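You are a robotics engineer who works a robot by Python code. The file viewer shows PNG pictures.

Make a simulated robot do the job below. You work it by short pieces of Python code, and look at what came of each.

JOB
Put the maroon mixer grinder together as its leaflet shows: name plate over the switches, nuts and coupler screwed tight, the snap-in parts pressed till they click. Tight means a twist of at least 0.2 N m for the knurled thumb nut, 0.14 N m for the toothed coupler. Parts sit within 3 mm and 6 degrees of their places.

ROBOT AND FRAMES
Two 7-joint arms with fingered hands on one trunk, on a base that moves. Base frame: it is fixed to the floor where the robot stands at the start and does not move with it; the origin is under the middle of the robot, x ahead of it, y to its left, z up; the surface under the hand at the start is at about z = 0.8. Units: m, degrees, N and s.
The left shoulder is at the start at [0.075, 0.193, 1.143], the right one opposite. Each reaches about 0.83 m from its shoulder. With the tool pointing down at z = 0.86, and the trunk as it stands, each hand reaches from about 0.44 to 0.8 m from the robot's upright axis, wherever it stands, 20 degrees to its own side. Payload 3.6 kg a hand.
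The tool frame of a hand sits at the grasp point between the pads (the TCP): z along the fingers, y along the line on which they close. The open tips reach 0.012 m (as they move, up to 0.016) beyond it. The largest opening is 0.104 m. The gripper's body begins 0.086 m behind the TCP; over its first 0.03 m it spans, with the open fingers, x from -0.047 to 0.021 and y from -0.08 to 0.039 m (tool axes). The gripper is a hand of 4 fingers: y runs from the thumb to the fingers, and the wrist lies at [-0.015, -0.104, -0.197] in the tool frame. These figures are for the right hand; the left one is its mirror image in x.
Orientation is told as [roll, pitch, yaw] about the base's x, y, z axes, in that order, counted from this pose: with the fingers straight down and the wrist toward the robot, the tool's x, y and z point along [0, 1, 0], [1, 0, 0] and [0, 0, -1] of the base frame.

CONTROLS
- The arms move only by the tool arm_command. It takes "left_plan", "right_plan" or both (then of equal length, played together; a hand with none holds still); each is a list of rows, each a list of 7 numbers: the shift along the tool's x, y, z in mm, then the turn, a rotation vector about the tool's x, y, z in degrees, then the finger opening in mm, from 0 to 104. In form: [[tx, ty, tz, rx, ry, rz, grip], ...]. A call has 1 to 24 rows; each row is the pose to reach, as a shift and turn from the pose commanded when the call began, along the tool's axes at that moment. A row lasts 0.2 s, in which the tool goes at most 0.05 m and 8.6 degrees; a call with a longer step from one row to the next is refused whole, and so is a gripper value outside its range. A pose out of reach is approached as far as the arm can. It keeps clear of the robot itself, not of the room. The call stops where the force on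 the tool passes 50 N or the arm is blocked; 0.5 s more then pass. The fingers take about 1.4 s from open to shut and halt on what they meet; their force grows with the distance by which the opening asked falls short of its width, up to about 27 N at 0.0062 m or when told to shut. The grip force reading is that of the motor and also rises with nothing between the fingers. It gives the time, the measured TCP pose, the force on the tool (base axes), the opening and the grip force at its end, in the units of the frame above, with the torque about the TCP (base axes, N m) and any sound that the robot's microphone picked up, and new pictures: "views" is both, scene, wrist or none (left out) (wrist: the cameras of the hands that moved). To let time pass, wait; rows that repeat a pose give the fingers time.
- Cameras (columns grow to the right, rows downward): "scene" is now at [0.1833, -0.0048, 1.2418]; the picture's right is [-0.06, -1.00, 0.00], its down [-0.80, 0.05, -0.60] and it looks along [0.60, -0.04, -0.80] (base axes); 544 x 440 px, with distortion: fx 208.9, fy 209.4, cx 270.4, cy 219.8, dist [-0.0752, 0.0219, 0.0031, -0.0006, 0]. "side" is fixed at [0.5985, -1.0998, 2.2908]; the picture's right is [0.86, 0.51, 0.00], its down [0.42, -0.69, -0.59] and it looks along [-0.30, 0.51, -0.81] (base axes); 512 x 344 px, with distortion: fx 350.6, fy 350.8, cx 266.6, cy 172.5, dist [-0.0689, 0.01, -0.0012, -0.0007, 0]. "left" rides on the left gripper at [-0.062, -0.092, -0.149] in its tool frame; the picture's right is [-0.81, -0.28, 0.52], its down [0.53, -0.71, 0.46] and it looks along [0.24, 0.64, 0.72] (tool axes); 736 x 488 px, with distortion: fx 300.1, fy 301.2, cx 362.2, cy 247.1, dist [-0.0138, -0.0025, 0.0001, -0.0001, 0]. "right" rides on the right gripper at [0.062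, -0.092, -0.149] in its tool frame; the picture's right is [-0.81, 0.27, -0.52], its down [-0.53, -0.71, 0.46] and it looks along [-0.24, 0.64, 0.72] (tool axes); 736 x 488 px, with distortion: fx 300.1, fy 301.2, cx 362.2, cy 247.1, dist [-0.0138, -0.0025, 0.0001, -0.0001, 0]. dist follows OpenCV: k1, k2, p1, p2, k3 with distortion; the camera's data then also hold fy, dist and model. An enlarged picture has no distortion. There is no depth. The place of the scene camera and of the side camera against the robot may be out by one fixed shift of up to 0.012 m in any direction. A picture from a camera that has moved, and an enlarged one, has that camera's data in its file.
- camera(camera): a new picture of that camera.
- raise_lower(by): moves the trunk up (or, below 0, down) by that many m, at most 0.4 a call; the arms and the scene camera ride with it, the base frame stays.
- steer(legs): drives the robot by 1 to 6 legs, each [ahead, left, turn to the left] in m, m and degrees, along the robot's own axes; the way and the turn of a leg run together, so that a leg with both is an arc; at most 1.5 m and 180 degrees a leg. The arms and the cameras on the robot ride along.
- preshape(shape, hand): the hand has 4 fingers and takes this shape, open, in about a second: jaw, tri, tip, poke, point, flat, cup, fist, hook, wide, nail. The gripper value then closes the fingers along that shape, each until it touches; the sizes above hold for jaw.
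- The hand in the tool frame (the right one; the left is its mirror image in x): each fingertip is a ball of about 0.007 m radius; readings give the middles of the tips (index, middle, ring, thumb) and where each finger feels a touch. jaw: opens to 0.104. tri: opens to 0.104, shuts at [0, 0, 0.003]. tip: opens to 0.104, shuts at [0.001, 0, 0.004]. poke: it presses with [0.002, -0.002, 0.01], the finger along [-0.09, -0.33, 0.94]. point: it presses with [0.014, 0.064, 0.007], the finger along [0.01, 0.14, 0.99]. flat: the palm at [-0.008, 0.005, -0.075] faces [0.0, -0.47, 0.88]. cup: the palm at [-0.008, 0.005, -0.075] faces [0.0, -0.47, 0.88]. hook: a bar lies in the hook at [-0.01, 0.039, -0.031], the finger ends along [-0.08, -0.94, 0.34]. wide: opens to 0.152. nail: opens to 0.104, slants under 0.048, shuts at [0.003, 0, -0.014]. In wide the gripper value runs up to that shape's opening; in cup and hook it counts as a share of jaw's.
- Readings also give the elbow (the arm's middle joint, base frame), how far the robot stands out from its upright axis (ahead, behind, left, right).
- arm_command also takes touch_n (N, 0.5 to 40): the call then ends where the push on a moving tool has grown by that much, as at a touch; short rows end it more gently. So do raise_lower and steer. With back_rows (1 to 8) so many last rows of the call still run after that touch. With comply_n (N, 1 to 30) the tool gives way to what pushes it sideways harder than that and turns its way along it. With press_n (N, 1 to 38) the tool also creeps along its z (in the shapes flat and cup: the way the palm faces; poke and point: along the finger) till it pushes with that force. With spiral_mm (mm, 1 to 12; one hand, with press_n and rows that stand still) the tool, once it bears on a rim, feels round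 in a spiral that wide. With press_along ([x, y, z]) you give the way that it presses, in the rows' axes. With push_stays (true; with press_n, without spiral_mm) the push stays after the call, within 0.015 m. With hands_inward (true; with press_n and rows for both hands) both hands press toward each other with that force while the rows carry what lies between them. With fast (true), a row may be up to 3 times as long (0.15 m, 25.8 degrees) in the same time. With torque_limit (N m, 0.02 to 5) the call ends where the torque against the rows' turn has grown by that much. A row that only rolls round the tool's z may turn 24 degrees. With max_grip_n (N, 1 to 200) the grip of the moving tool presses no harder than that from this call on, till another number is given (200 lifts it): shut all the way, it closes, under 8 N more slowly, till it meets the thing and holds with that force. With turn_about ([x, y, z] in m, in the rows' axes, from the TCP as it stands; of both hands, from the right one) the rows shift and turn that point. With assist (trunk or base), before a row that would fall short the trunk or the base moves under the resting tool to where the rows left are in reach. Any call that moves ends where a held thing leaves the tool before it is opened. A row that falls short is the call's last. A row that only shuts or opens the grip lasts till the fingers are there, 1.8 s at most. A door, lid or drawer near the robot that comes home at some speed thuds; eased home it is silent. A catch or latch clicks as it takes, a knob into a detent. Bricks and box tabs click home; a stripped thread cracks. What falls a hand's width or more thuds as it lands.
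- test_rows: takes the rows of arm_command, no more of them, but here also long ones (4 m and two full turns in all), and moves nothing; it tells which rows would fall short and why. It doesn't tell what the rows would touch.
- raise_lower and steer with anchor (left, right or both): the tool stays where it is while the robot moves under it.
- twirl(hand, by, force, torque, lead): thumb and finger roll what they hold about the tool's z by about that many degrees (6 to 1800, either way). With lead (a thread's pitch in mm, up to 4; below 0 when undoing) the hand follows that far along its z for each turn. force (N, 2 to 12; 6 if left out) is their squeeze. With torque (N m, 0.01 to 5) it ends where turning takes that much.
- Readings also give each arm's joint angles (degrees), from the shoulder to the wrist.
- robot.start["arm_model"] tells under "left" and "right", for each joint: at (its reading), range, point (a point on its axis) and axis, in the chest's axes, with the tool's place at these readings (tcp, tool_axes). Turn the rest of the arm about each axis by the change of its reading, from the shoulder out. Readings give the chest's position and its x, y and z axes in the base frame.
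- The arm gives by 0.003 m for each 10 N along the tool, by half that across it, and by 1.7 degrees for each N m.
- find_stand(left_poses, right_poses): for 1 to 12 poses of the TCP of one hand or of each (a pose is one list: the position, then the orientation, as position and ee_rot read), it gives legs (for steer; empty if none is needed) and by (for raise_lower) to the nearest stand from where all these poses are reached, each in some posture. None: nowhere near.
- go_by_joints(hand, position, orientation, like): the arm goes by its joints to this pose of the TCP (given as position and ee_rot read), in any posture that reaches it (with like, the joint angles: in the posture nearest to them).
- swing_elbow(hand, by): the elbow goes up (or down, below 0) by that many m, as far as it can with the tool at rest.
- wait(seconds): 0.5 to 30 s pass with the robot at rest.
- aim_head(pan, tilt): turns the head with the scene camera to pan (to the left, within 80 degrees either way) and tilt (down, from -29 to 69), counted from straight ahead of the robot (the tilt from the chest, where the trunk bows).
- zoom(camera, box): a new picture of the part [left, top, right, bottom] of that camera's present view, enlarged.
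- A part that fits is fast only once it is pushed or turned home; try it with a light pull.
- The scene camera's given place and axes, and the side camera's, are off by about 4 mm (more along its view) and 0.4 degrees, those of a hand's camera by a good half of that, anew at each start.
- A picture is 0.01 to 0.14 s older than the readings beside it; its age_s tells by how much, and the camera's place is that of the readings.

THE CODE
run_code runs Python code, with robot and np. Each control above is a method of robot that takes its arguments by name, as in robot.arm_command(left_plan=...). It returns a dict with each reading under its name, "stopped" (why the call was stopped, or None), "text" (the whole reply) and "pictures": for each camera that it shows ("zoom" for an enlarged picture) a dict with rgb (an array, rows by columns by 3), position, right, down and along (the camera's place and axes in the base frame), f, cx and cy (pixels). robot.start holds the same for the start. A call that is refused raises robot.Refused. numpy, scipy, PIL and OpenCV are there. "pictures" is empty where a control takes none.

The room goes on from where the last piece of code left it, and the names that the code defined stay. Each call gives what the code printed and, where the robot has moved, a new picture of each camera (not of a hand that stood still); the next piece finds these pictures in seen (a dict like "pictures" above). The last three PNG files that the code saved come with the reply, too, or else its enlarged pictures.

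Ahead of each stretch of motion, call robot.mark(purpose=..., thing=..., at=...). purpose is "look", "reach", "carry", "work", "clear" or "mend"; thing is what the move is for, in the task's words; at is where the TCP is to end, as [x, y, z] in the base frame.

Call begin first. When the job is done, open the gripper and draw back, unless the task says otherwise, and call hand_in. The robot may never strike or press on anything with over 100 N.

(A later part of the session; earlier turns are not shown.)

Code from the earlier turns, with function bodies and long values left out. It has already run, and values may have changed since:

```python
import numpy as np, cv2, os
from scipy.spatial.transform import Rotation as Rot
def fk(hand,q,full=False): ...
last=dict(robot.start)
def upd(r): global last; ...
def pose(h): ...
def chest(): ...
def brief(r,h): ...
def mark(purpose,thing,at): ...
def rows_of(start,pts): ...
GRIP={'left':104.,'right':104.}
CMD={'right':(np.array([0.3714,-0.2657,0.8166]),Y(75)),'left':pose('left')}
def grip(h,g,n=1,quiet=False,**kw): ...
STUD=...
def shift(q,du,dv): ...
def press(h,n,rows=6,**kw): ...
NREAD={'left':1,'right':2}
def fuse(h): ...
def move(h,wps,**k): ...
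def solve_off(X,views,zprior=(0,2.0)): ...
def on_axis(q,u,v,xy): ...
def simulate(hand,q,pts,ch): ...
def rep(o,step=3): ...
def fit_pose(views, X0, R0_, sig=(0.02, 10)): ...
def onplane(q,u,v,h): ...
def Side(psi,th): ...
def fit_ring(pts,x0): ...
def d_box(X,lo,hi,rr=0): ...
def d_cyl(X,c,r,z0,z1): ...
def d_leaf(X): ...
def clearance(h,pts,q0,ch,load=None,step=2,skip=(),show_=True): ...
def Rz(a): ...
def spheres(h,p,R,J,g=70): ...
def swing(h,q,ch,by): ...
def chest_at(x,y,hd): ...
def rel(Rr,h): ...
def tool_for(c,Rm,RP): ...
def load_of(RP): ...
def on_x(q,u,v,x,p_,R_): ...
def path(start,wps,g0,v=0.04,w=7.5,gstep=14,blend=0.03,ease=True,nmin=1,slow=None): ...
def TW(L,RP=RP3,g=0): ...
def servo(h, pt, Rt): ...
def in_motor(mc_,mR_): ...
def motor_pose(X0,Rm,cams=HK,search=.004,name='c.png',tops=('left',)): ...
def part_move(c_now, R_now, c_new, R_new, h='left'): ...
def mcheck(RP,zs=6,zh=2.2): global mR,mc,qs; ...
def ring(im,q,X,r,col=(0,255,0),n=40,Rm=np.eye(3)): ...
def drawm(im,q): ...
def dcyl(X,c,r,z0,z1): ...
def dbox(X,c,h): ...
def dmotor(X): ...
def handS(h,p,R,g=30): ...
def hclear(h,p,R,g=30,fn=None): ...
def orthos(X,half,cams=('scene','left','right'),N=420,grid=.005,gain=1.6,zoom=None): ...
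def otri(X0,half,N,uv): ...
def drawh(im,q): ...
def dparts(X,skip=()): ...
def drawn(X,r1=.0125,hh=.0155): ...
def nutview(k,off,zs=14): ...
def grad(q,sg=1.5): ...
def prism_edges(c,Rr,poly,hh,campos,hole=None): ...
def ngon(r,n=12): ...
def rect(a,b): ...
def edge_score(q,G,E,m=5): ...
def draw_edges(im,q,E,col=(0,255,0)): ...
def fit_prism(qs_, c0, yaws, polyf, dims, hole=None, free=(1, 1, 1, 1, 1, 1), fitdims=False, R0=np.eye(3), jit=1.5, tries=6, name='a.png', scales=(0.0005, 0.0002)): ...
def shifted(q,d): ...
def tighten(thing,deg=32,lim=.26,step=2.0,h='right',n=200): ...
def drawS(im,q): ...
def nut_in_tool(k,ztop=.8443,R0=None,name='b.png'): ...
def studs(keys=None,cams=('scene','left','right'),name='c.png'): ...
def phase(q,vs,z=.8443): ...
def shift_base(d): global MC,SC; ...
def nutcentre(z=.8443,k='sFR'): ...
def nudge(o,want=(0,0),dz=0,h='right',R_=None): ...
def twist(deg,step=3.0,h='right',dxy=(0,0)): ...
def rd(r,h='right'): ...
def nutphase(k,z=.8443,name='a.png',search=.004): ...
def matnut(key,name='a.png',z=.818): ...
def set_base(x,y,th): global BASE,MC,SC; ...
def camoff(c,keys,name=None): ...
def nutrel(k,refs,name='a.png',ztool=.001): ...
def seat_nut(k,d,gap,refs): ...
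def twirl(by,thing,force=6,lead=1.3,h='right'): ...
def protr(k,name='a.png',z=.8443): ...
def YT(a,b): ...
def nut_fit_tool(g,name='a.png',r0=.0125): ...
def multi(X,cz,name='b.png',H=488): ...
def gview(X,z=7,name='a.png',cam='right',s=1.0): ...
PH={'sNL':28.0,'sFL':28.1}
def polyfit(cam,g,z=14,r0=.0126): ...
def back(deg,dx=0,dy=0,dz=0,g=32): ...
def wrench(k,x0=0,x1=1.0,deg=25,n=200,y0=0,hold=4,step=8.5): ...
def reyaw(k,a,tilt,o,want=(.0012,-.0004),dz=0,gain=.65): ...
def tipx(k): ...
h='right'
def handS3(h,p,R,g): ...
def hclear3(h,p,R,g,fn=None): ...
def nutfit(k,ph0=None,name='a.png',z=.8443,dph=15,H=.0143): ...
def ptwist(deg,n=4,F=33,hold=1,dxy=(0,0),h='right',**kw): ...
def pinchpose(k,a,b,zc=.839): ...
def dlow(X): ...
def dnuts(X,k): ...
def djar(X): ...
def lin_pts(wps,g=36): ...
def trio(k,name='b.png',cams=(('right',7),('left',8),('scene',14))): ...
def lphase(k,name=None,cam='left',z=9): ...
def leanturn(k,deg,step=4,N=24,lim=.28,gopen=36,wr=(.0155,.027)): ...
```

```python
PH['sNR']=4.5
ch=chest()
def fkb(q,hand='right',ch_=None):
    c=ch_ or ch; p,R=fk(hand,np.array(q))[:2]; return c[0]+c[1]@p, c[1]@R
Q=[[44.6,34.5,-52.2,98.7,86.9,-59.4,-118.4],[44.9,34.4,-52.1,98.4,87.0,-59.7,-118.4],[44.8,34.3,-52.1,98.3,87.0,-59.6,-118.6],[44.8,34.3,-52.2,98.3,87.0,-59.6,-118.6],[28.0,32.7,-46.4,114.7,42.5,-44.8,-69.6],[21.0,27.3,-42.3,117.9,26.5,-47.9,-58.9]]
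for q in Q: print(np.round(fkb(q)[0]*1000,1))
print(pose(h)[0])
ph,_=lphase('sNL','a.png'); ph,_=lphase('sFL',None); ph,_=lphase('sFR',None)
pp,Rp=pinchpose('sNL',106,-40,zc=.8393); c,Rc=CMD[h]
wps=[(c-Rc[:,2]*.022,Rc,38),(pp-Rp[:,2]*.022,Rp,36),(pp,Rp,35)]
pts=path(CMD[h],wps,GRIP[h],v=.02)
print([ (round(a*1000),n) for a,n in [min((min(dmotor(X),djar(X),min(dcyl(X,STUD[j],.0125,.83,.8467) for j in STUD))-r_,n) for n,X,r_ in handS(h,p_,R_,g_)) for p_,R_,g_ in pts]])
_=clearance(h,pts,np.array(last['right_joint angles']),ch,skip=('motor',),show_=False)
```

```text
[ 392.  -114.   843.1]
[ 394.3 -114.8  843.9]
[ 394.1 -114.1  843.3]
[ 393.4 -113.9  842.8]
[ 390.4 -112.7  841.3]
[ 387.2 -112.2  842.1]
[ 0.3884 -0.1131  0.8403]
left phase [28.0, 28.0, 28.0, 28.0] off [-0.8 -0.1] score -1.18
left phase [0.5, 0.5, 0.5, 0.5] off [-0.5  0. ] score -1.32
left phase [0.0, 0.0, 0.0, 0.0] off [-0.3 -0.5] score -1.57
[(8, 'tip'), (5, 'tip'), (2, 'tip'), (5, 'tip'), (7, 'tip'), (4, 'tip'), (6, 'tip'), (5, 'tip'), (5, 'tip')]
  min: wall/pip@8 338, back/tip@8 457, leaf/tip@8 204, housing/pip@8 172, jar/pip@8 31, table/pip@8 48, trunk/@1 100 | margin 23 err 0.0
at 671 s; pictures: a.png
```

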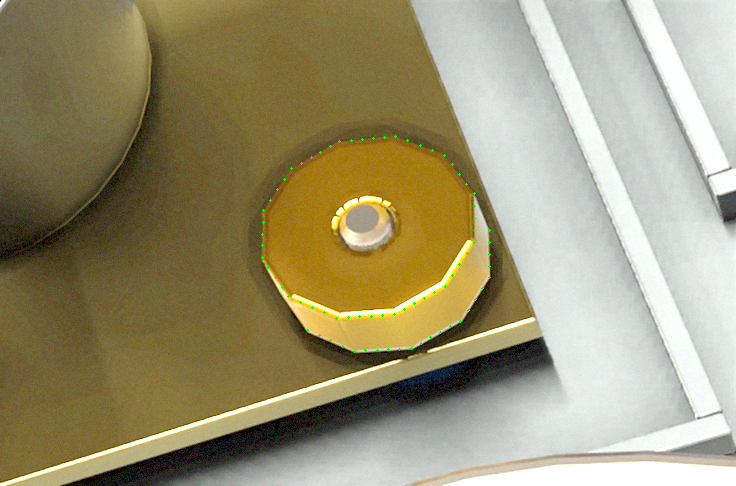

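```python
def where(k,name='b.png',cams=(('right',7),('left',8))):
    p,R=pose(h); pf,Rf=fkb(last[h+'_joint angles']); X=np.array([*STUD[k][:2],.8393]); u=R[:,0].copy(); u[2]=0; u/=np.linalg.norm(u); y=R[:,1]
    def uyv(d): return np.round(np.array([d@u,d@y,-d[2]])*1000,1)
    B=R@np.array([0,0,.0033])
    o,ph=nutfit(k,None,H=.010,name=None); cp=np.array([.062,-.092,-.149]); d=o-cp; d/=np.linalg.norm(d)
    ob=R.T@(X+[0,0,.005]-(.6*pf+.4*p)); oc=o+d*((ob-o)@d)-np.array([.001,-.0004,0])
    e=R@oc-[0,0,.005]-B
    print('nut rel. to tips (u,y,down): pose',uyv(X-p-B),'fk',uyv(X-pf-B),'cam',uyv(e))
    trio(k,name,cams); return e
wps=[(c-Rc[:,2]*.030,Rc,38),(pp-Rp[:,2]*.030,Rp,37),(pp-Rp[:,2]*.010,Rp,36),(pp,Rp,35)]
pts=path(CMD[h],wps,GRIP[h],v=.025,blend=.012,slow=[.6,1,.6,.2])
print([ (round(a*1000),n) for a,n in [min((min(dmotor(X),djar(X),min(dcyl(X,STUD[j],.0125,.83,.8467) for j in STUD))-r_,n) for n,X,r_ in handS(h,p_,R_,g_)) for p_,R_,g_ in pts]])
mark('reach','knurled thumb nut',pp)
r=move(h,wps,v=.025,blend=.012,slow=[.6,1,.6,.2],hold=1)
e=where('sNL')
```

```text
[(8, 'tip'), (14, 'tip'), (14, 'tip'), (10, 'tip'), (16, 'tip'), (13, 'tip'), (12, 'tip'), (6, 'tip'), (5, 'tip'), (5, 'tip'), (5, 'tip')]
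t=673.5 stop=None pos=[0.3961, -0.0147, 0.8426] rot=[-39.9, 0.3, 106.0] F=[-0.9, -0.4, 0.7] T=[0.0, -0.02, 0.0] w=0.0337 g=0.0
   q=[33.5, 17.1, -52.6, 106.2, 33.0, -50.3, -66.7] elbow=[0.1443, -0.3776, 0.9733]
   > right joints allow a turn about the tool's z of: [40.0, -210.0]
   meas-cmd [3.1 0.8 0.6]
in tool [ 0.9 -0.2 -3. ] phase 28.7 score [-0.9 -0.9 -0.9 -0.9]
nut rel. to tips (u,y,down): pose [3.1 0.1 0.8] fk [2.5 0.6 0.4] cam [2.6 1.1 0.8]
at 674 s; pictures: scene, right, side, b.png
```

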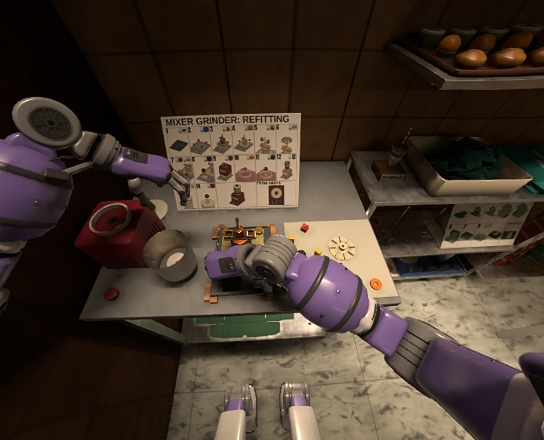

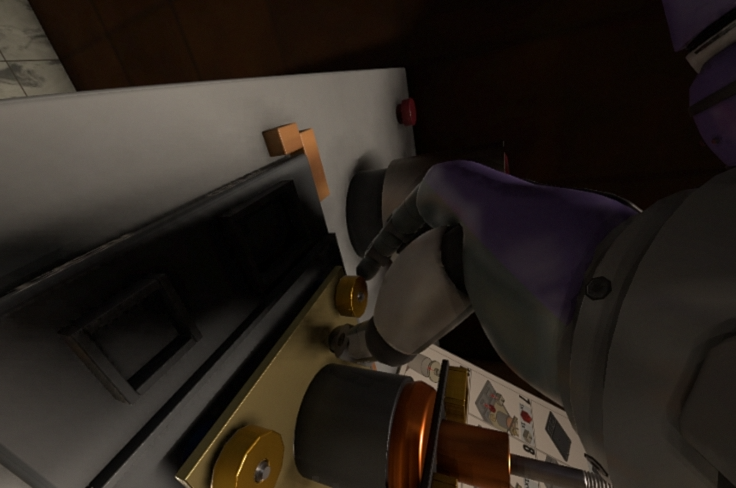

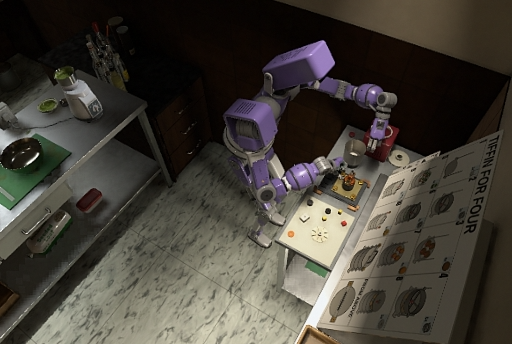

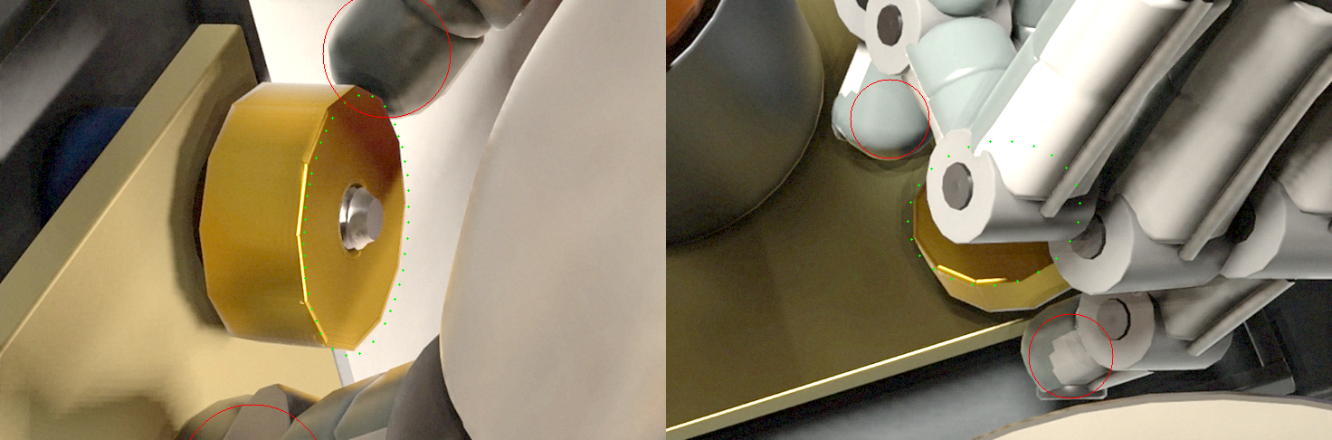

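```python
def adj(k,e,gain=.7,g=33):
    c,Rc=CMD[h]; t=c+np.array(e)*gain; mark('work','knurled thumb nut',t); r=move(h,[(t,Rc,g)],v=.002,hold=1,quiet=True); return where(k)
e=adj('sNL',e,.6)
```

```text
in tool [-1.   2.6 -3.1] phase 29.1 score [-0.84 -0.84 -0.84 -0.83]
nut rel. to tips (u,y,down): pose [ 1.6  0.9 -0.5] fk [ 0.2  0.5 -0.4] cam [ 1.8  3.5 -0.8]
at 674 s; pictures: scene, side, b.png
```

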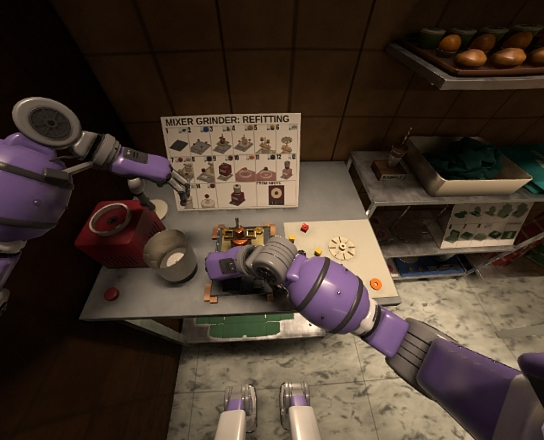

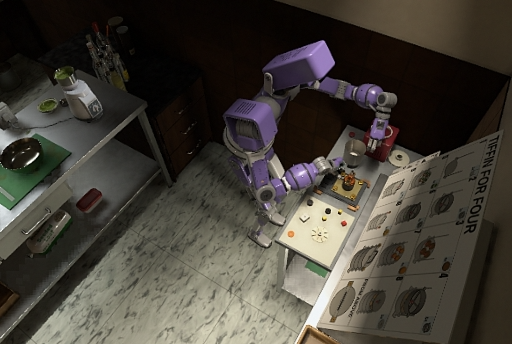

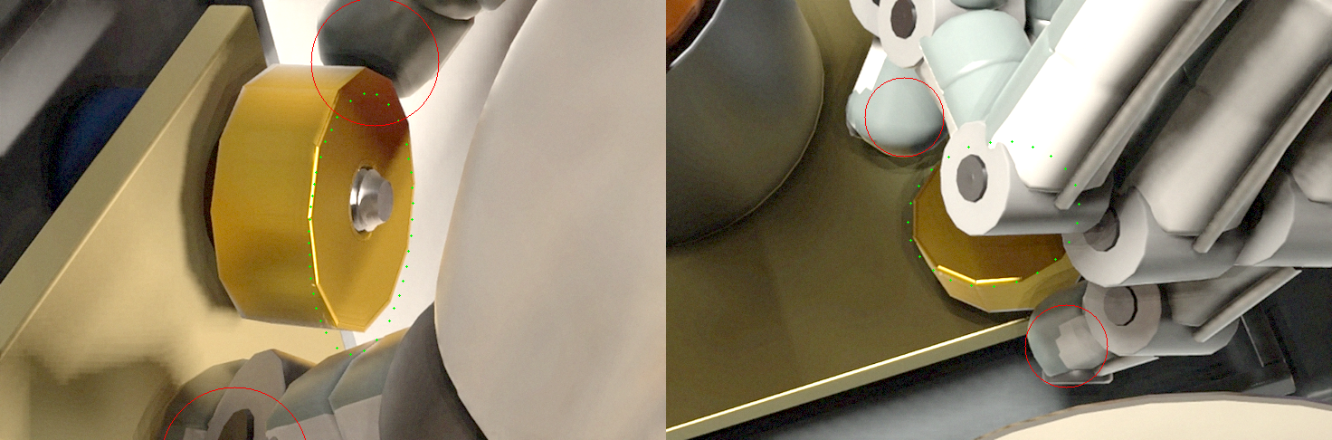

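```python
mark('work','knurled thumb nut',pose(h)[0])
r=leanturn('sNL',20,4,24,.29)
ph1,im1=lphase('sNL','a.png')
e=where('sNL')
```

```text
closed w 0.0155 g 24.0 F [-0.4  1.5 -0.3] T [0.02, 0.03, 0.09] tips [0.0001, 0.0165, 0.0037] [0.0002, -0.0147, 0.0035] touch [[-0.0001, 0.0125, 0.0034], None, None, [0.0014, -0.0112, 0.0026]]
bad pinch
t=676.9 stop=None pos=[0.3933, -0.0157, 0.8417] rot=[-39.9, 0.3, 106.0] F=[1.0, 0.3, 0.2] T=[0.02, 0.03, -0.01] w=0.0375 g=0.0
   q=[33.2, 17.3, -52.7, 106.5, 32.8, -50.2, -66.6] elbow=[0.1413, -0.3779, 0.9737]
   > right joints allow a turn about the tool's z of: [40.0, -210.0]
   tips [[-0.001, 0.0264, 0.0045], [-0.0091, -0.0043, -0.0482], [-0.0249, -0.0063, -0.0564], [0.0003, -0.0254, 0.0028]]
left phase [28.9, 28.9, 28.9, 29.0] off [-0.7  0.1] score -0.86
in tool [-1.9  1.9 -1.8] phase 28.7 score [-0.89 -0.89 -0.89 -0.87]
nut rel. to tips (u,y,down): pose [ 0.1  0.3 -0.1] fk [ 0.2  0.5 -0.4] cam [ 0.7  2.5 -0.6]
at 677 s; pictures: scene, right, side, a.png, b.png
```

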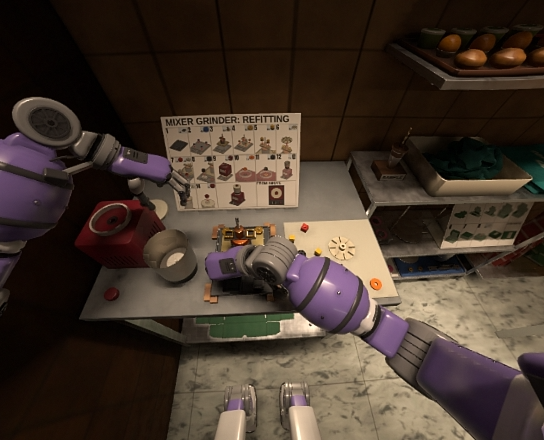

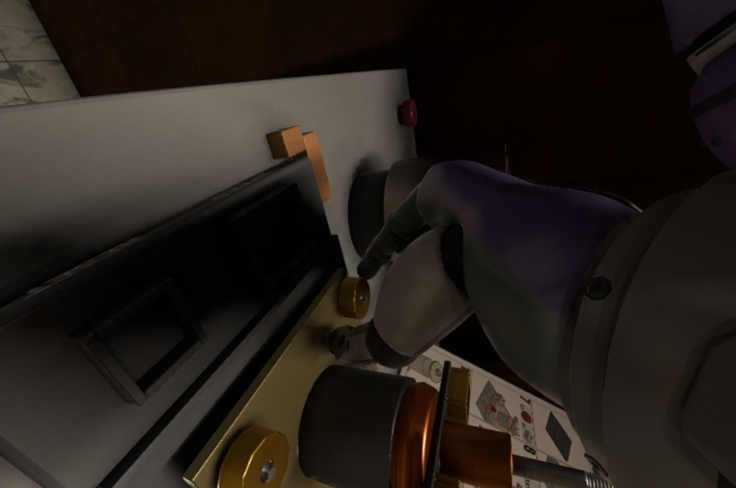

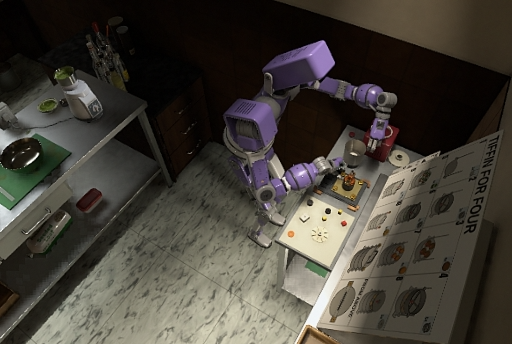

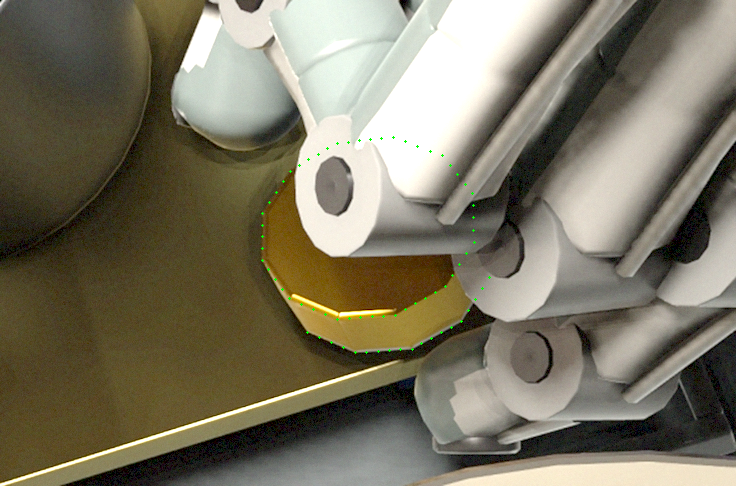

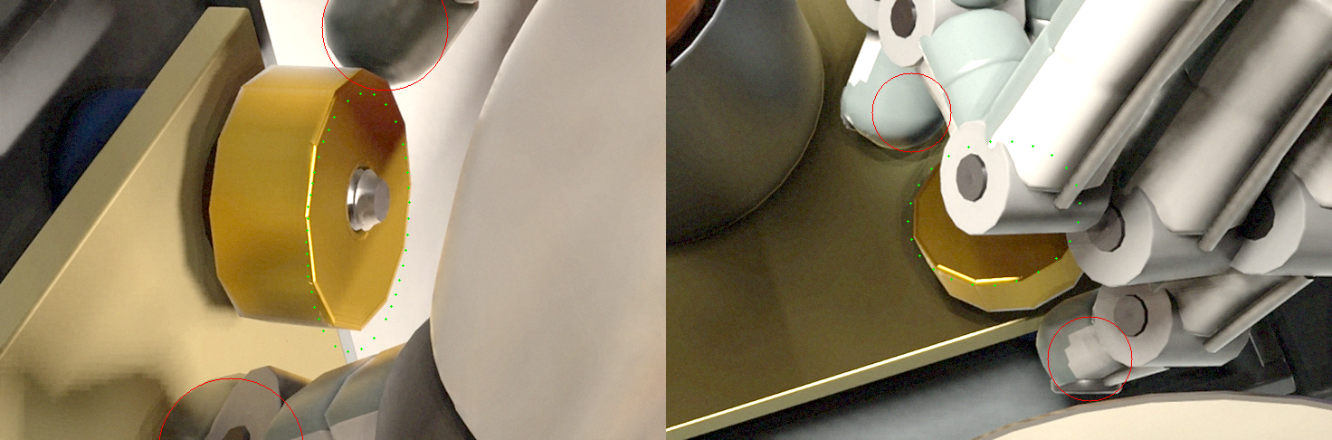

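```python
def leanturn(k,deg,step=4,N=24,lim=.28,gopen=36,sep=(.020,.028),drift=0):
    c,Rc=CMD[h]
    r=grip(h,0,max_grip_n=N,quiet=True); p,R=pose(h); tc=r.get(h+'_touch') if h+'_touch' in r['text'] else None
    print('closed w',r[h+'_width'],'g',r[h+'_grip_force'],'F',np.round(R.T@r[h+'_wrist_force'],1),'T',r[h+'_ft_torque'],'tips',r[h+'_fingertips'][0],r[h+'_fingertips'][3],'touch',tc)
    if not(tc and tc[0] and tc[3] and sep[0]<tc[0][1]-tc[3][1]<sep[1]+.004): print('bad pinch'); return grip(h,gopen)
    oc=(np.array(tc[0])+np.array(tc[3]))/2*.6+.4*np.array([0,0,.0035]); C=c+Rc@oc
    n=int(round(deg/step)); pts=[(C+Rz(-deg*(i+1)/n)@(c-C),Rz(-deg*(i+1)/n)@Rc,0) for i in range(n)]
    r=upd(robot.arm_command(**{h+'_plan':rows_of((c,Rc),pts)},torque_limit=lim)); p2,R2=pose(h); txt=r['text']
    F=np.array(r[h+'_wrist_force']); T=np.array(r[h+'_ft_torque'])+np.cross(-R2@oc,F)
    print('turned',round(Rot.from_matrix(R2@R.T).as_rotvec(degrees=True)[2],1),'stop',r['stopped'],'F',np.round(R2.T@F,1),'T(nut)',np.round(T,3),'w',r[h+'_width'],'g',r[h+'_grip_force'],'tips',r[h+'_fingertips'][0],r[h+'_fingertips'][3],'touch',r.get(h+'_touch') if h+'_touch' in txt else None,'|',txt[txt.find('head pan')+28:])
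    r2=grip(h,gopen,quiet=True); CMD[h]=pose(h); NREAD[h]=1; brief(r2,h); return r
mark('work','knurled thumb nut',pose(h)[0])
r=leanturn('sNL',20,4,24,.28)
ph1,im1=lphase('sNL','a.png')
e=where('sNL')
```

```text
closed w 0.0195 g 23.9 F [-0.7  2.6  1.1] T [0.04, -0.01, 0.05] tips [0.0003, 0.0174, 0.0042] [0.0002, -0.0163, 0.0029] touch [[0.0, 0.0128, 0.0037], None, None, [0.0004, -0.0112, 0.0022]]
turned -19.6 stop None F [ 0.6  2.2 -0.6] T(nut) [ 0.084 -0.022  0.225] w 0.0171 g 23.6 tips [0.0018, 0.0157, 0.0037] [-0.0016, -0.016, 0.003] touch [[0.0014, 0.0131, 0.0044], None, None, [0.0005, -0.0122, 0.0016]] | 
t=681.6 stop=None pos=[0.394, -0.0138, 0.8423] rot=[-39.9, 0.1, 85.9] F=[-0.2, -0.4, -0.3] T=[-0.01, 0.01, 0.0] w=0.0364 g=0.0
   q=[23.1, 8.1, -49.3, 108.6, 3.4, -53.9, -46.8] elbow=[0.0901, -0.3304, 0.9515]
   > right joints allow a turn about the tool's z of: [10.0, -190.0]
left phase [14.9, 12.3, 15.5, 14.5] off [-0.3 -0.1] score -0.71
in tool [-1.5 -1.6 -1.4] phase 16.3 score [-0.88 -0.88 -0.88 -0.88]
nut rel. to tips (u,y,down): pose [ 0.9 -1.   0.5] fk [ 0.3 -0.6  0.2] cam [ 0.1 -0.5  0.4]
at 682 s; pictures: scene, right, side, a.png, b.png
```

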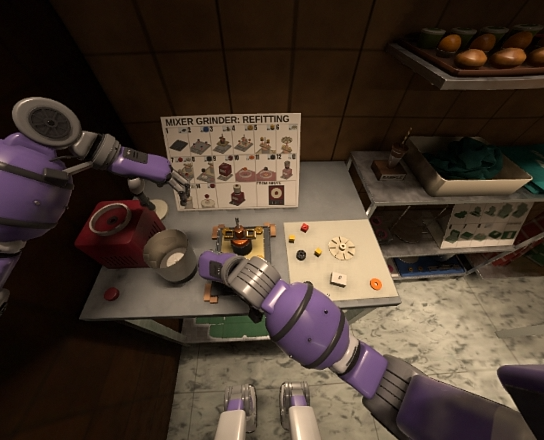

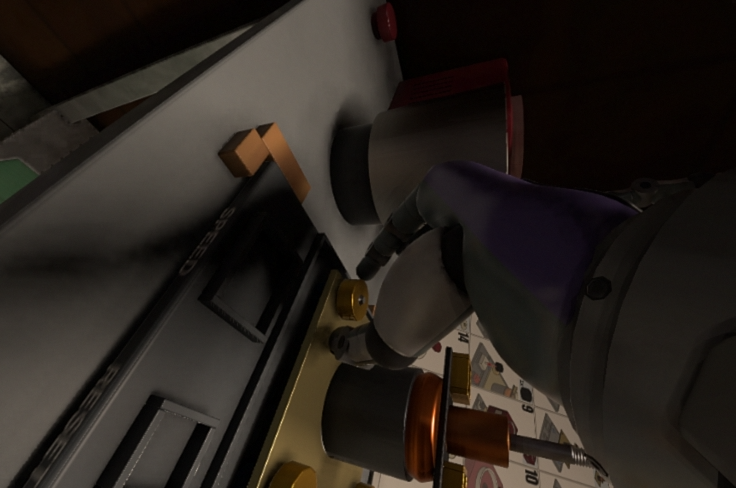

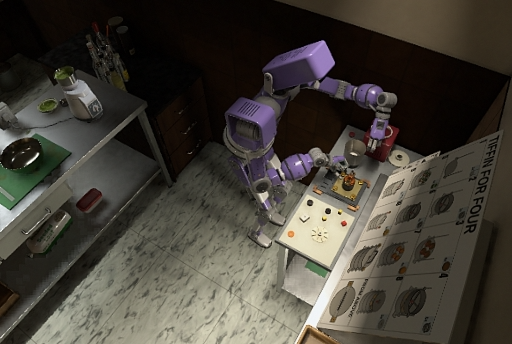

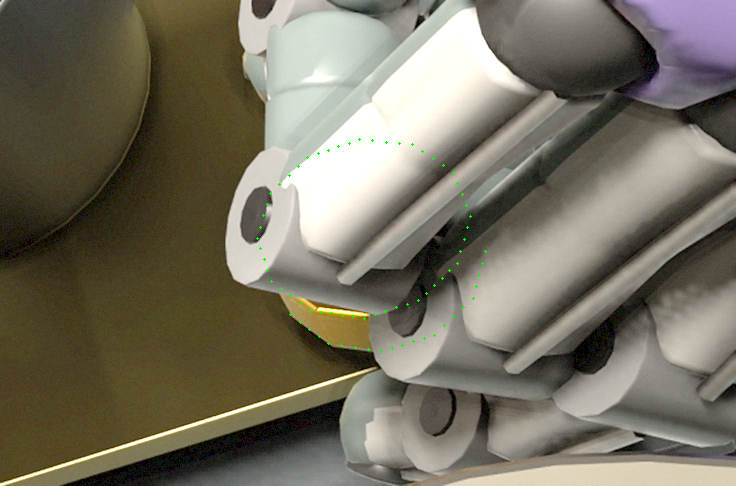

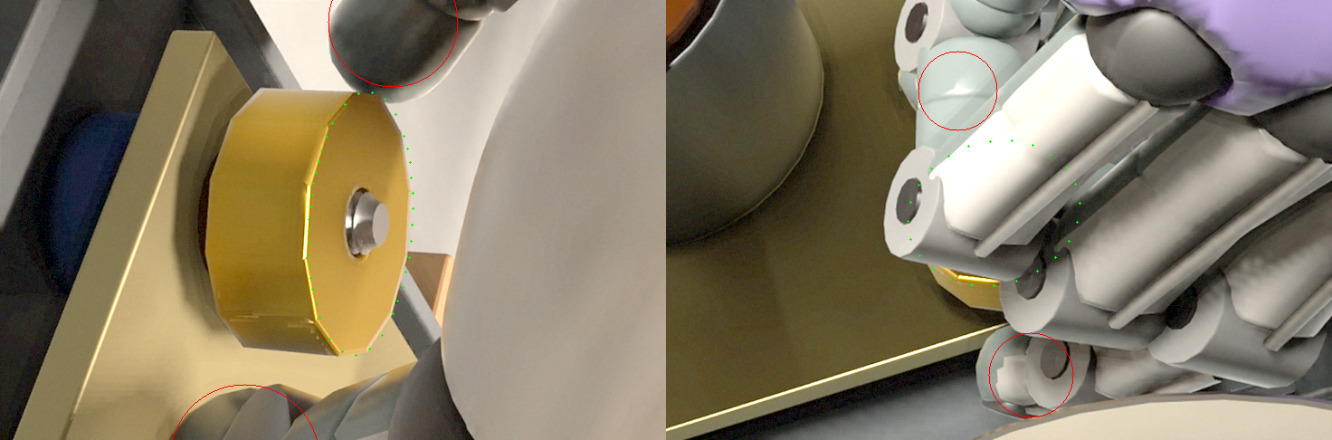

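```python
PH['sNL']=15.5
def reang(k,deg,d=(0,0,0),g=33):
    c,Rc=CMD[h]; C=c+Rc@np.array([0,0,.0035]); t=C+Rz(deg)@(c-C)+d; mark('work','knurled thumb nut',t)
    r=move(h,[(t,Rz(deg)@Rc,g)],v=.003,w=4,hold=1,quiet=True); return where(k)
pf,_=fkb(last[h+'_joint angles']); print('cmd-fk',np.round((CMD[h][0]-pf)*1000,1))
e=reang('sNL',8)
```

```text
cmd-fk [0.7 0.3 0.3]
in tool [-0.2 -0.1 -2. ] phase 14.7 score [-0.89 -0.89 -0.89 -0.89]
nut rel. to tips (u,y,down): pose [ 1.7 -0.6  0.9] fk [ 1.5 -0.8  1. ] cam [1.7 0.9 0.6]
at 683 s; pictures: scene, right, side, b.png
```

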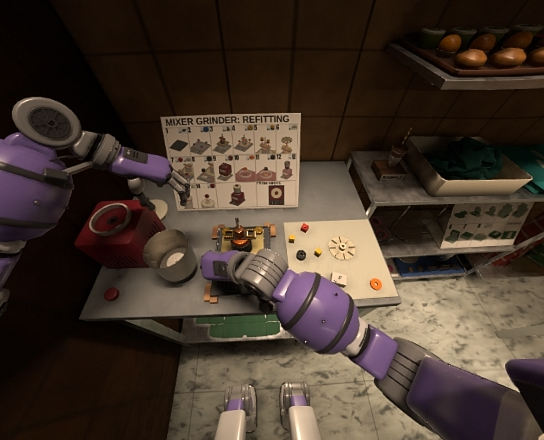

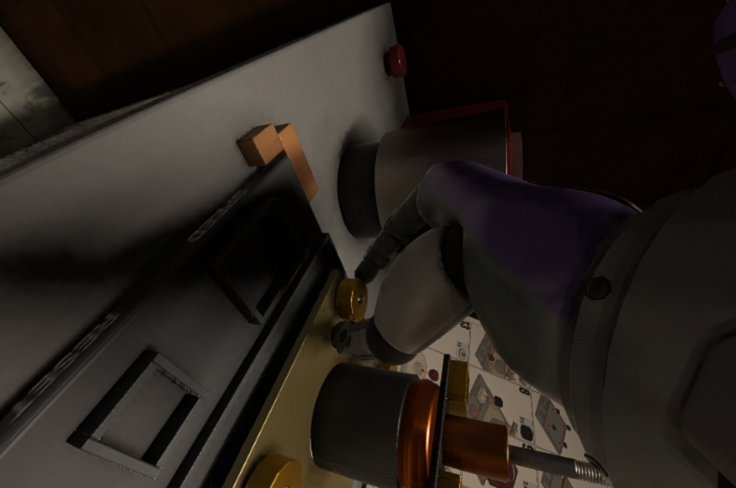

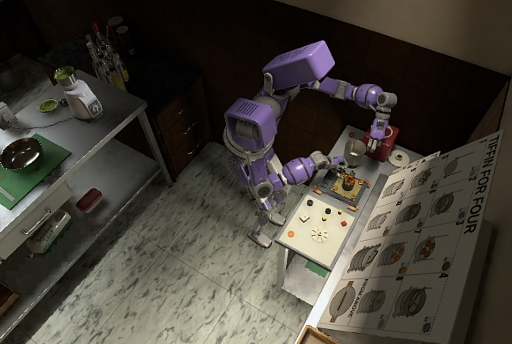

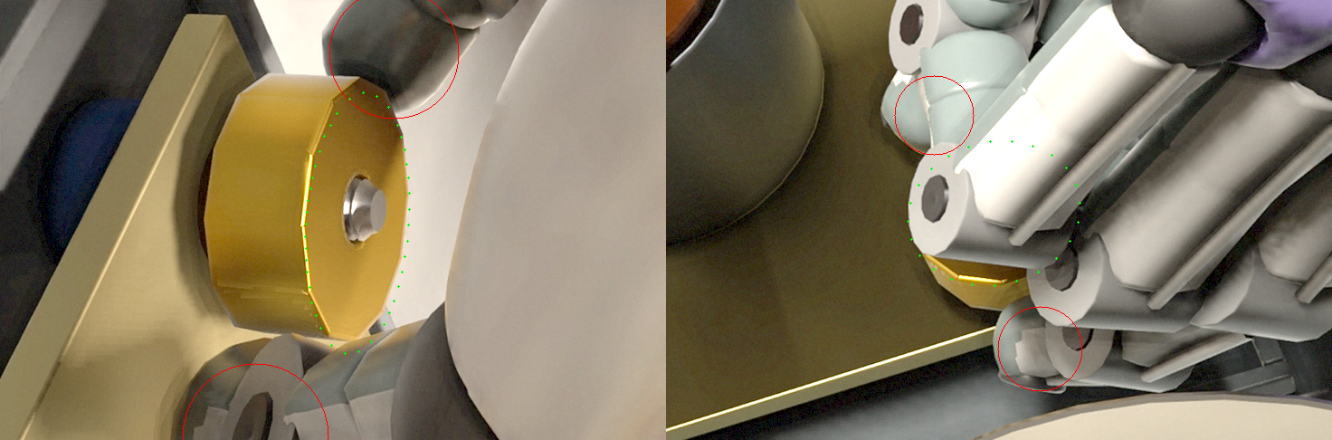

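```python
mark('work','knurled thumb nut',pose(h)[0])
r=leanturn('sNL',16,4,25,.34)
e=where('sNL')
```

```text
closed w 0.0191 g 24.9 F [-1.8 -0.6  0.9] T [0.03, 0.05, 0.03] tips [0.0016, 0.0156, 0.0037] [0.0008, -0.0161, 0.0022] touch [[0.0002, 0.0122, 0.0041], None, None, [-0.0003, -0.0112, 0.0023]]
turned -15.7 stop None F [-1.3  2.2  0.4] T(nut) [0.125 0.015 0.226] w 0.0179 g 24.8 tips [0.0019, 0.0161, 0.0033] [-0.0022, -0.0175, 0.0029] touch [[0.0017, 0.0119, 0.0041], None, None, [-0.0007, -0.012, 0.0012]] | 
t=686.8 stop=None pos=[0.3942, -0.0143, 0.8423] rot=[-40.0, 0.0, 78.0] F=[-0.9, 0.0, 0.0] T=[0.02, 0.03, -0.05] w=0.0369 g=0.1
   q=[21.2, 5.2, -50.2, 108.1, -7.5, -55.6, -37.5] elbow=[0.0793, -0.3165, 0.9503]
   > right joints allow a turn about the tool's z of: [10.0, -160.0]
in tool [-0.5 -1.5 -2.2] phase 11.8 score [-0.83 -0.83 -0.83 -0.83]
nut rel. to tips (u,y,down): pose [ 1.1 -0.4  0.5] fk [-0.4 -0.2  0.4] cam [0.2 0.3 0.9]
at 687 s; pictures: scene, right, side, b.png
```

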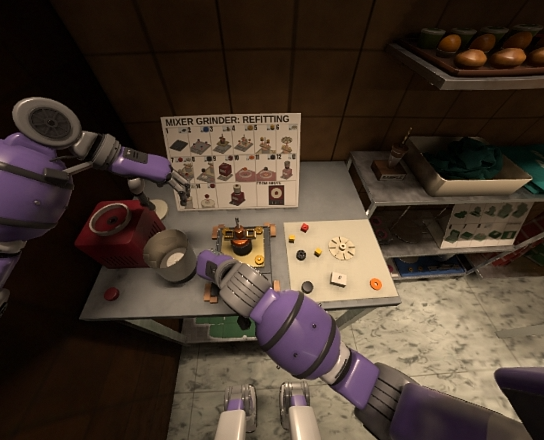

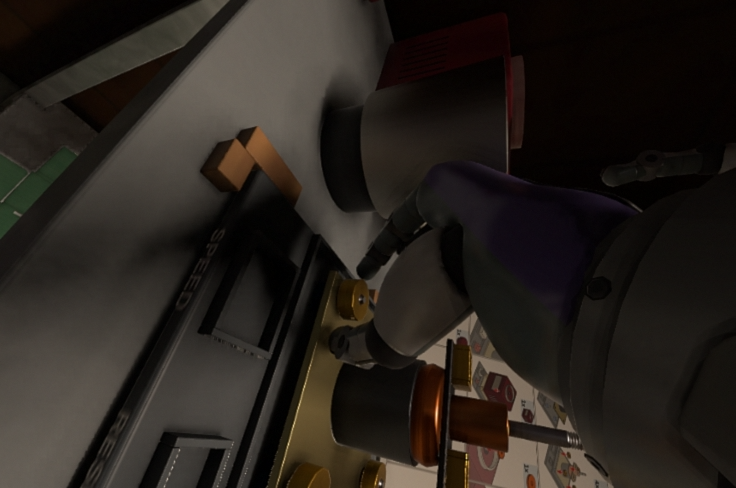

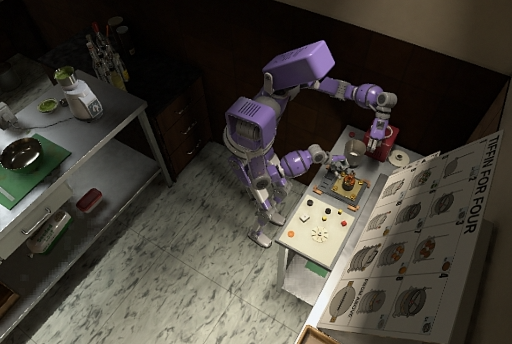

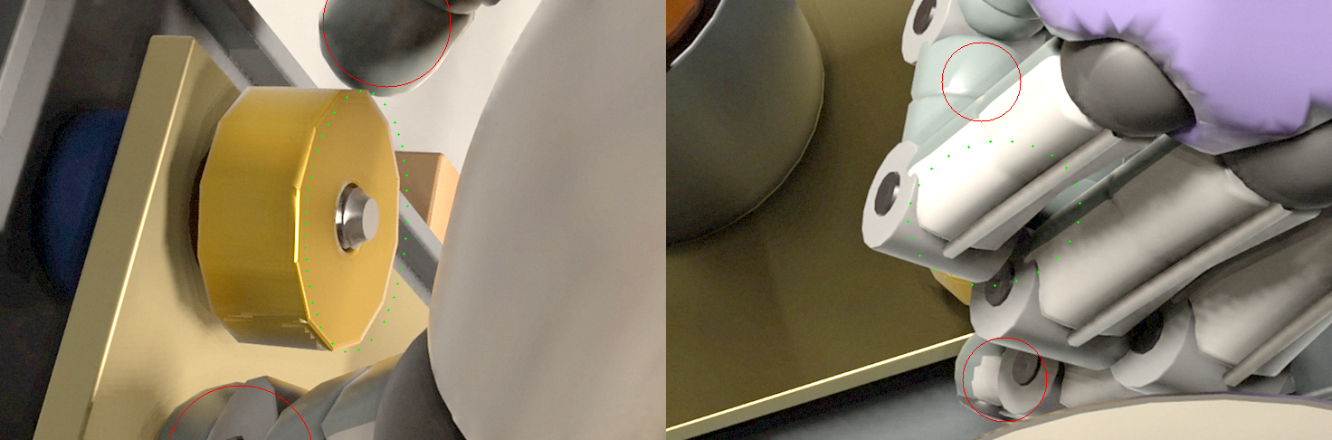

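```python
PH['sNL']=11.8
ch=chest(); qL=np.array(last['left_joint angles']); qR=np.array(last['right_joint angles'])
def dhous(X): return min(dbox(X,np.array([.4767,.270,.871]),np.array([.075,.075,.067])),dcyl(X,np.array([.4767,.270,.9]),.052,.9,.952))
for a in (-30,-45,-60,-75):
  for b in (-30,-40):
    p,R=pinchpose('sFL',a,b); S=handS('left',p,R,36)
    dm=min((min(dmotor(X),dnuts(X,'sFL'),djar(X),dhous(X))-r,n) for n,X,r in S); dl=min((dlow(X)-r,n) for n,X,r in S if n!='tip')
    pts=path(pose('left'),[(p,R,36)],50,v=.03,w=7); o=simulate('left',qL,pts,ch); q,e,m,J=o[-1]
    print('L',a,b,f'{dm[0]*1000:.0f}{dm[1]} {dl[0]*1000:.0f}{dl[1]}','q',np.round(q).astype(int),'err',round(e*1000,1),'marg',round(m),'elbow',np.round(J[3],2),'wrist',np.round(J[5],2))
    _=clearance('left',[pts[-1]],q,ch,show_=False,skip=('motor',))
for a,b in ((48,40),(28,40),(78,35),(58,35)):
    p,R=pinchpose('sFR',a,b); pts=path(pose(h),[(p,R,36)],50,v=.03,w=7); o=simulate(h,qR,pts,ch); q,e,m,J=o[-1]
    print('R',a,b,'q',np.round(q).astype(int),'err',round(e*1000,1),'marg',round(m),'elbow',np.round(J[3],2),'wrist',np.round(J[5],2))
```

```text
L -30 -30 2flange 18tk q [ 40  24 -21  82  66 -66 -11] err 0.0 marg 47 elbow [0.18 0.2  1.  ] wrist [0.46 0.14 1.01]
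  min: wall/elbow@0 112, back/mcp@0 309, leaf/ringf@0 78, housing/fore@0 32, jar/flange@0 5, table/ringf@0 46, trunk/@0 153 | margin 47 err 0.0
L -30 -40 -2flange 18tk q [ 42  23 -18  72  76 -68 -17] err 0.0 marg 46 elbow [0.19 0.19 1.01] wrist [0.47 0.16 0.98]
  min: wall/elbow@0 117, back/mcp@0 306, leaf/ringf@0 72, housing/fore@0 9, jar/flange@0 0, table/ringf@0 38, trunk/@0 156 | margin 46 err 0.0
L -45 -30 24flange 19dip q [ 48  23 -24  69  74 -74 -28] err 0.0 marg 41 elbow [0.21 0.19 1.02] wrist [0.5  0.14 1.01]
  min: wall/elbow@0 121, back/mcp@0 299, leaf/ringf@0 73, housing/fore@0 30, jar/flange@0 27, table/ringf@0 46, trunk/@0 169 | margin 41 err 0.0
L -45 -40 15wrist 18dip q [ 53  20 -23  56  82 -78 -33] err 0.0 marg 37 elbow [0.23 0.18 1.03] wrist [0.52 0.16 0.98]
  min: wall/elbow@0 133, back/mcp@0 294, leaf/mcp@0 66, housing/fore@0 15, jar/fore@0 17, table/ringf@0 38, trunk/@0 175 | margin 37 err 0.0
L -60 -30 34tip 16dip q [ 58  19 -29  54  78 -83 -44] err 0.0 marg 32 elbow [0.25 0.17 1.05] wrist [0.54 0.13 1.01]
  min: wall/elbow@0 141, back/wrist@0 284, leaf/mcp@0 71, housing/fore@0 43, jar/fore@0 37, table/ringf@0 46, trunk/@0 182 | margin 32 err 0.0
L -60 -40 25wrist 15dip q [ 66  14 -29  31  83 -88 -52] err 0.0 marg 27 elbow [0.29 0.14 1.08] wrist [0.56 0.15 0.98]
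  min: wall/fore@0 166, back/wrist@0 260, leaf/mcp@0 59, housing/wrist@0 29, jar/fore@0 37, table/ringf@0 38, trunk/@0 189 | margin 27 err 0.0
L -75 -30 28tip 15dip q [ 69  13 -34  33  79 -90 -63] err 0.0 marg 25 elbow [0.3  0.13 1.09] wrist [0.58 0.12 1.01]
  min: wall/elbow@0 178, back/wrist@0 247, leaf/mcp@0 69, housing/fore@0 66, jar/fore@0 56, table/ringf@0 46, trunk/@0 189 | margin 25 err 0.0
L -75 -40 28tip 14dip q [ 81   5 -35   2  80 -94 -74] err 21.5 marg 0 elbow [0.33 0.09 1.14] wrist [0.58 0.12 1.  ]
  min: wall/fore@0 199, back/wrist@0 243, leaf/flange@0 55, housing/wrist@0 59, jar/fore@0 70, table/ringf@0 38, trunk/@0 186 | margin 0 err 21.5
R 48 40 q [ 52   3 -12  55  61 -82 -31] err 0.0 marg 26 elbow [ 0.24 -0.32  1.02] wrist [ 0.53 -0.28  0.98]
R 28 40 q [ 38   2  -6  76  51 -73 -13] err 0.0 marg 25 elbow [ 0.18 -0.31  0.98] wrist [ 0.47 -0.29  0.98]
R 78 35 q [ 73  -3 -23  20  64 -90 -62] err 14.4 marg 18 elbow [ 0.31 -0.28  1.11] wrist [ 0.58 -0.24  1.  ]
R 58 35 q [ 57   2 -16  49  61 -84 -40] err 0.0 marg 25 elbow [ 0.26 -0.31  1.04] wrist [ 0.55 -0.27  0.99]
at 687 s; pictures: none, as the robot has not moved
```

```python
def goto_nut(k,a,b,via=(),back=.030,v=.03,go=True,hand='right'):
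    pp,Rp=pinchpose(k,a,b,zc=.8393); c,Rc=CMD[hand]
    wps=[(c-Rc[:,2]*back,Rc,38)]+list(via)+[(pp-Rp[:,2]*back,Rp,37),(pp-Rp[:,2]*.010,Rp,35),(pp,Rp,34)]; sl=[.5]+[1]*len(via)+[1,.5,.15]
    pts=path(CMD[hand],wps,GRIP[hand],v=v,blend=.012,slow=sl)
    print([(round(a_*1000),n) for a_,n in [min((min(dmotor(X),djar(X),dparts(X),min(dcyl(X,STUD[j],.0125,.83,.8467) for j in STUD))-r_,n) for n,X,r_ in handS(hand,p_,R_,g_)) for p_,R_,g_ in pts]])
    _=clearance(hand,pts,np.array(last[hand+'_joint angles']),chest(),skip=('motor',),show_=False)
    if go:
        mark('reach','knurled thumb nut',pp); r=move(hand,wps,v=v,blend=.012,slow=sl,hold=1); return where(k)
e=goto_nut('sNR',113,-40)
```

```text
[(6, 'tip'), (12, 'tip'), (12, 'tip'), (9, 'tip'), (14, 'tip'), (9, 'tip'), (13, 'tip'), (11, 'tip'), (6, 'tip'), (5, 'tip'), (5, 'tip'), (5, 'tip')]
  min: wall/pip@1 324, back/tip@11 455, leaf/tip@11 202, housing/pip@0 160, jar/pip@1 19, table/pip@11 48, trunk/@1 30 | margin 24 err 0.1
t=689.5 stop=None pos=[0.393, -0.1138, 0.8416] rot=[-39.9, 0.2, 112.9] F=[-0.3, -0.5, 0.0] T=[0.01, -0.03, 0.0] w=0.0351 g=0.1
   q=[40.7, 39.4, -58.6, 111.3, 57.9, -39.2, -78.1] elbow=[0.1579, -0.4897, 1.0289]
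   > right joints allow a turn about the tool's z of: [80.0, -210.0]
   meas-cmd [-0.2 -0.  -0.4]
in tool [-4.3  2.   0.1] phase 7.5 score [-0.73 -0.73 -0.73 -0.73]
nut rel. to tips (u,y,down): pose [-0.3 -0.  -0.2] fk [-0.7 -0.5  0.9] cam [-0.9  1.7 -1.4]
at 690 s; pictures: scene, right, side, b.png
```

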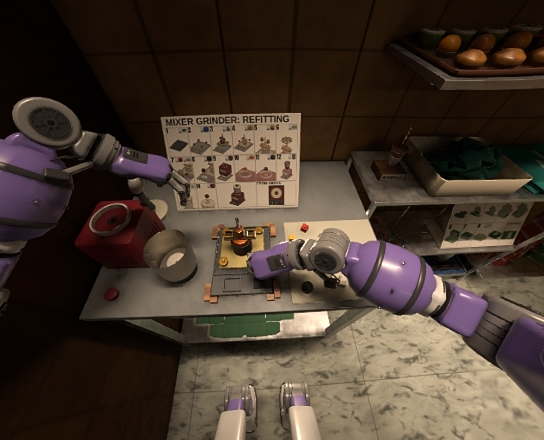

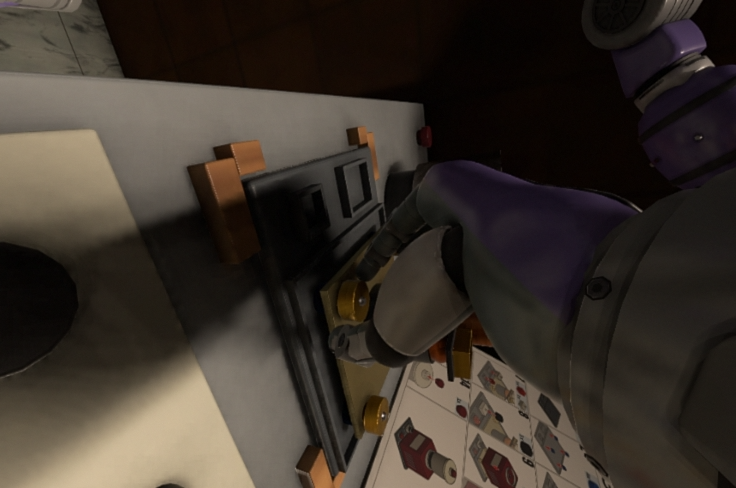

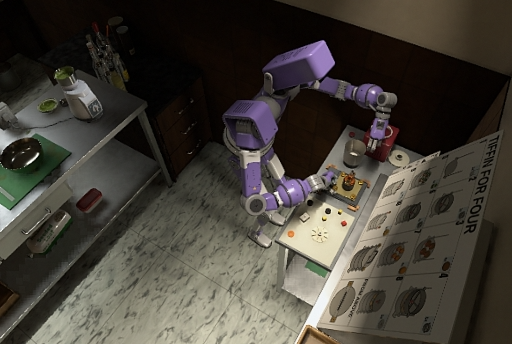

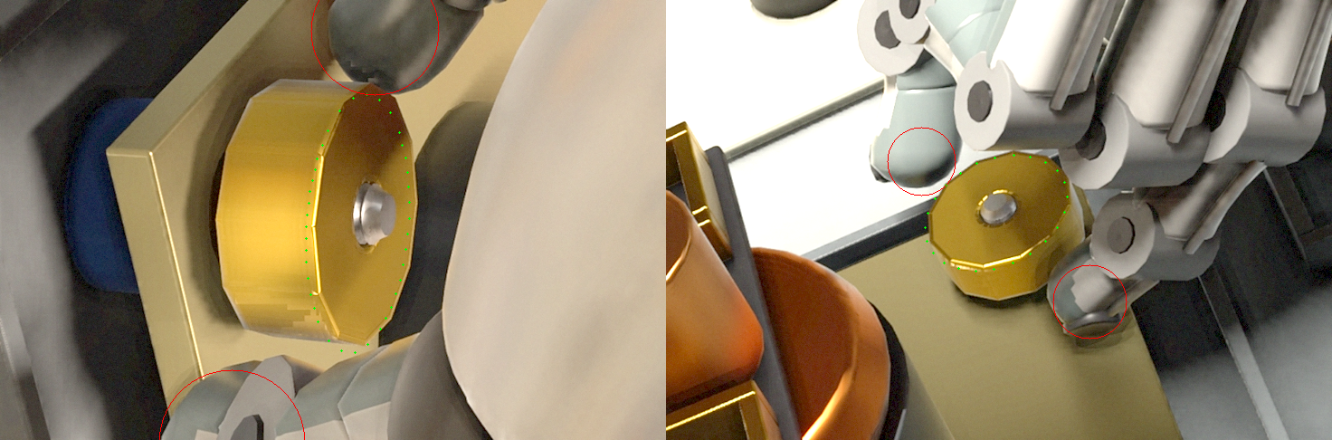

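```python
def leanturn(k,deg,step=4,N=24,lim=.28,gopen=36,sep=(.020,.028),drift=0):
    c,Rc=CMD[h]; u=Rc[:,0].copy(); u[2]=0; u/=np.linalg.norm(u)
    r=grip(h,0,max_grip_n=N,quiet=True); p,R=pose(h); tc=r.get(h+'_touch') if h+'_touch' in r['text'] else None
    print('closed w',r[h+'_width'],'g',r[h+'_grip_force'],'F',np.round(R.T@r[h+'_wrist_force'],1),'T',r[h+'_ft_torque'],'tips',r[h+'_fingertips'][0],r[h+'_fingertips'][3],'touch',tc)
    if not(tc and tc[0] and tc[3] and sep[0]<tc[0][1]-tc[3][1]<sep[1]+.004): print('bad pinch'); return grip(h,gopen)
    oc=(np.array(tc[0])+np.array(tc[3]))/2*.6+.4*np.array([0,0,.0035]); C=c+Rc@oc
    n=int(round(deg/step)); pts=[(C+Rz(-deg*(i+1)/n)@(c-C)+u*drift/1000*min(1,(i+1)/2),Rz(-deg*(i+1)/n)@Rc,0) for i in range(n)]
    r=upd(robot.arm_command(**{h+'_plan':rows_of((c,Rc),pts)},torque_limit=lim)); p2,R2=pose(h); txt=r['text']
    F=np.array(r[h+'_wrist_force']); T=np.array(r[h+'_ft_torque'])+np.cross(-R2@oc,F)
    print('turned',round(Rot.from_matrix(R2@R.T).as_rotvec(degrees=True)[2],1),'stop',r['stopped'],'F',np.round(R2.T@F,1),'T(nut)',np.round(T,3),'w',r[h+'_width'],'g',r[h+'_grip_force'],'tips',r[h+'_fingertips'][0],r[h+'_fingertips'][3],'touch',r.get(h+'_touch') if h+'_touch' in txt else None,'|',txt[txt.find('head pan')+28:])
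    r2=grip(h,gopen,quiet=True); CMD[h]=pose(h); NREAD[h]=1; brief(r2,h); return r
mark('work','knurled thumb nut',pose(h)[0])
r=leanturn('sNR',16,4,26,.34,drift=-1.2)
ph1,im1=lphase('sNR','a.png')
e=where('sNR')
```

```text
closed w 0.0161 g 25.7 F [-0.1  2.  -0.2] T [0.05, 0.02, 0.04] tips [0.0, 0.0162, 0.0035] [-0.0002, -0.0161, 0.0034] touch [[-0.0003, 0.0127, 0.0034], None, None, [-0.0002, -0.0108, 0.002]]
turned -15.5 stop None F [ 2.3  3.3 -2.4] T(nut) [0.163 0.073 0.251] w 0.0155 g 25.9 tips [0.0024, 0.0146, 0.0043] [-0.0023, -0.0167, 0.0029] touch [[0.0009, 0.0117, 0.0038], None, None, [-0.0003, -0.0128, 0.002]] | 
t=694.6 stop=None pos=[0.3917, -0.1115, 0.8424] rot=[-39.8, -0.3, 97.8] F=[-0.2, -0.4, 0.2] T=[0.02, -0.01, 0.0] w=0.0363 g=0.1
   q=[29.6, 33.4, -50.6, 116.1, 32.3, -43.5, -56.5] elbow=[0.1187, -0.4609, 0.9984]
   > right joints allow a turn about the tool's z of: [50.0, -220.0]
left phase [2.7, 2.7, 2.7, 2.6] off [-0.5 -0.4] score -1.06
in tool [-3.2 -2.   0.2] phase 29.8 score [-0.77 -0.77 -0.77 -0.77]
nut rel. to tips (u,y,down): pose [-1.3 -1.9  0.6] fk [-1.2 -2.2  0.5] cam [-1.7 -1.4  0.1]
at 695 s; pictures: scene, right, side, a.png, b.png
```

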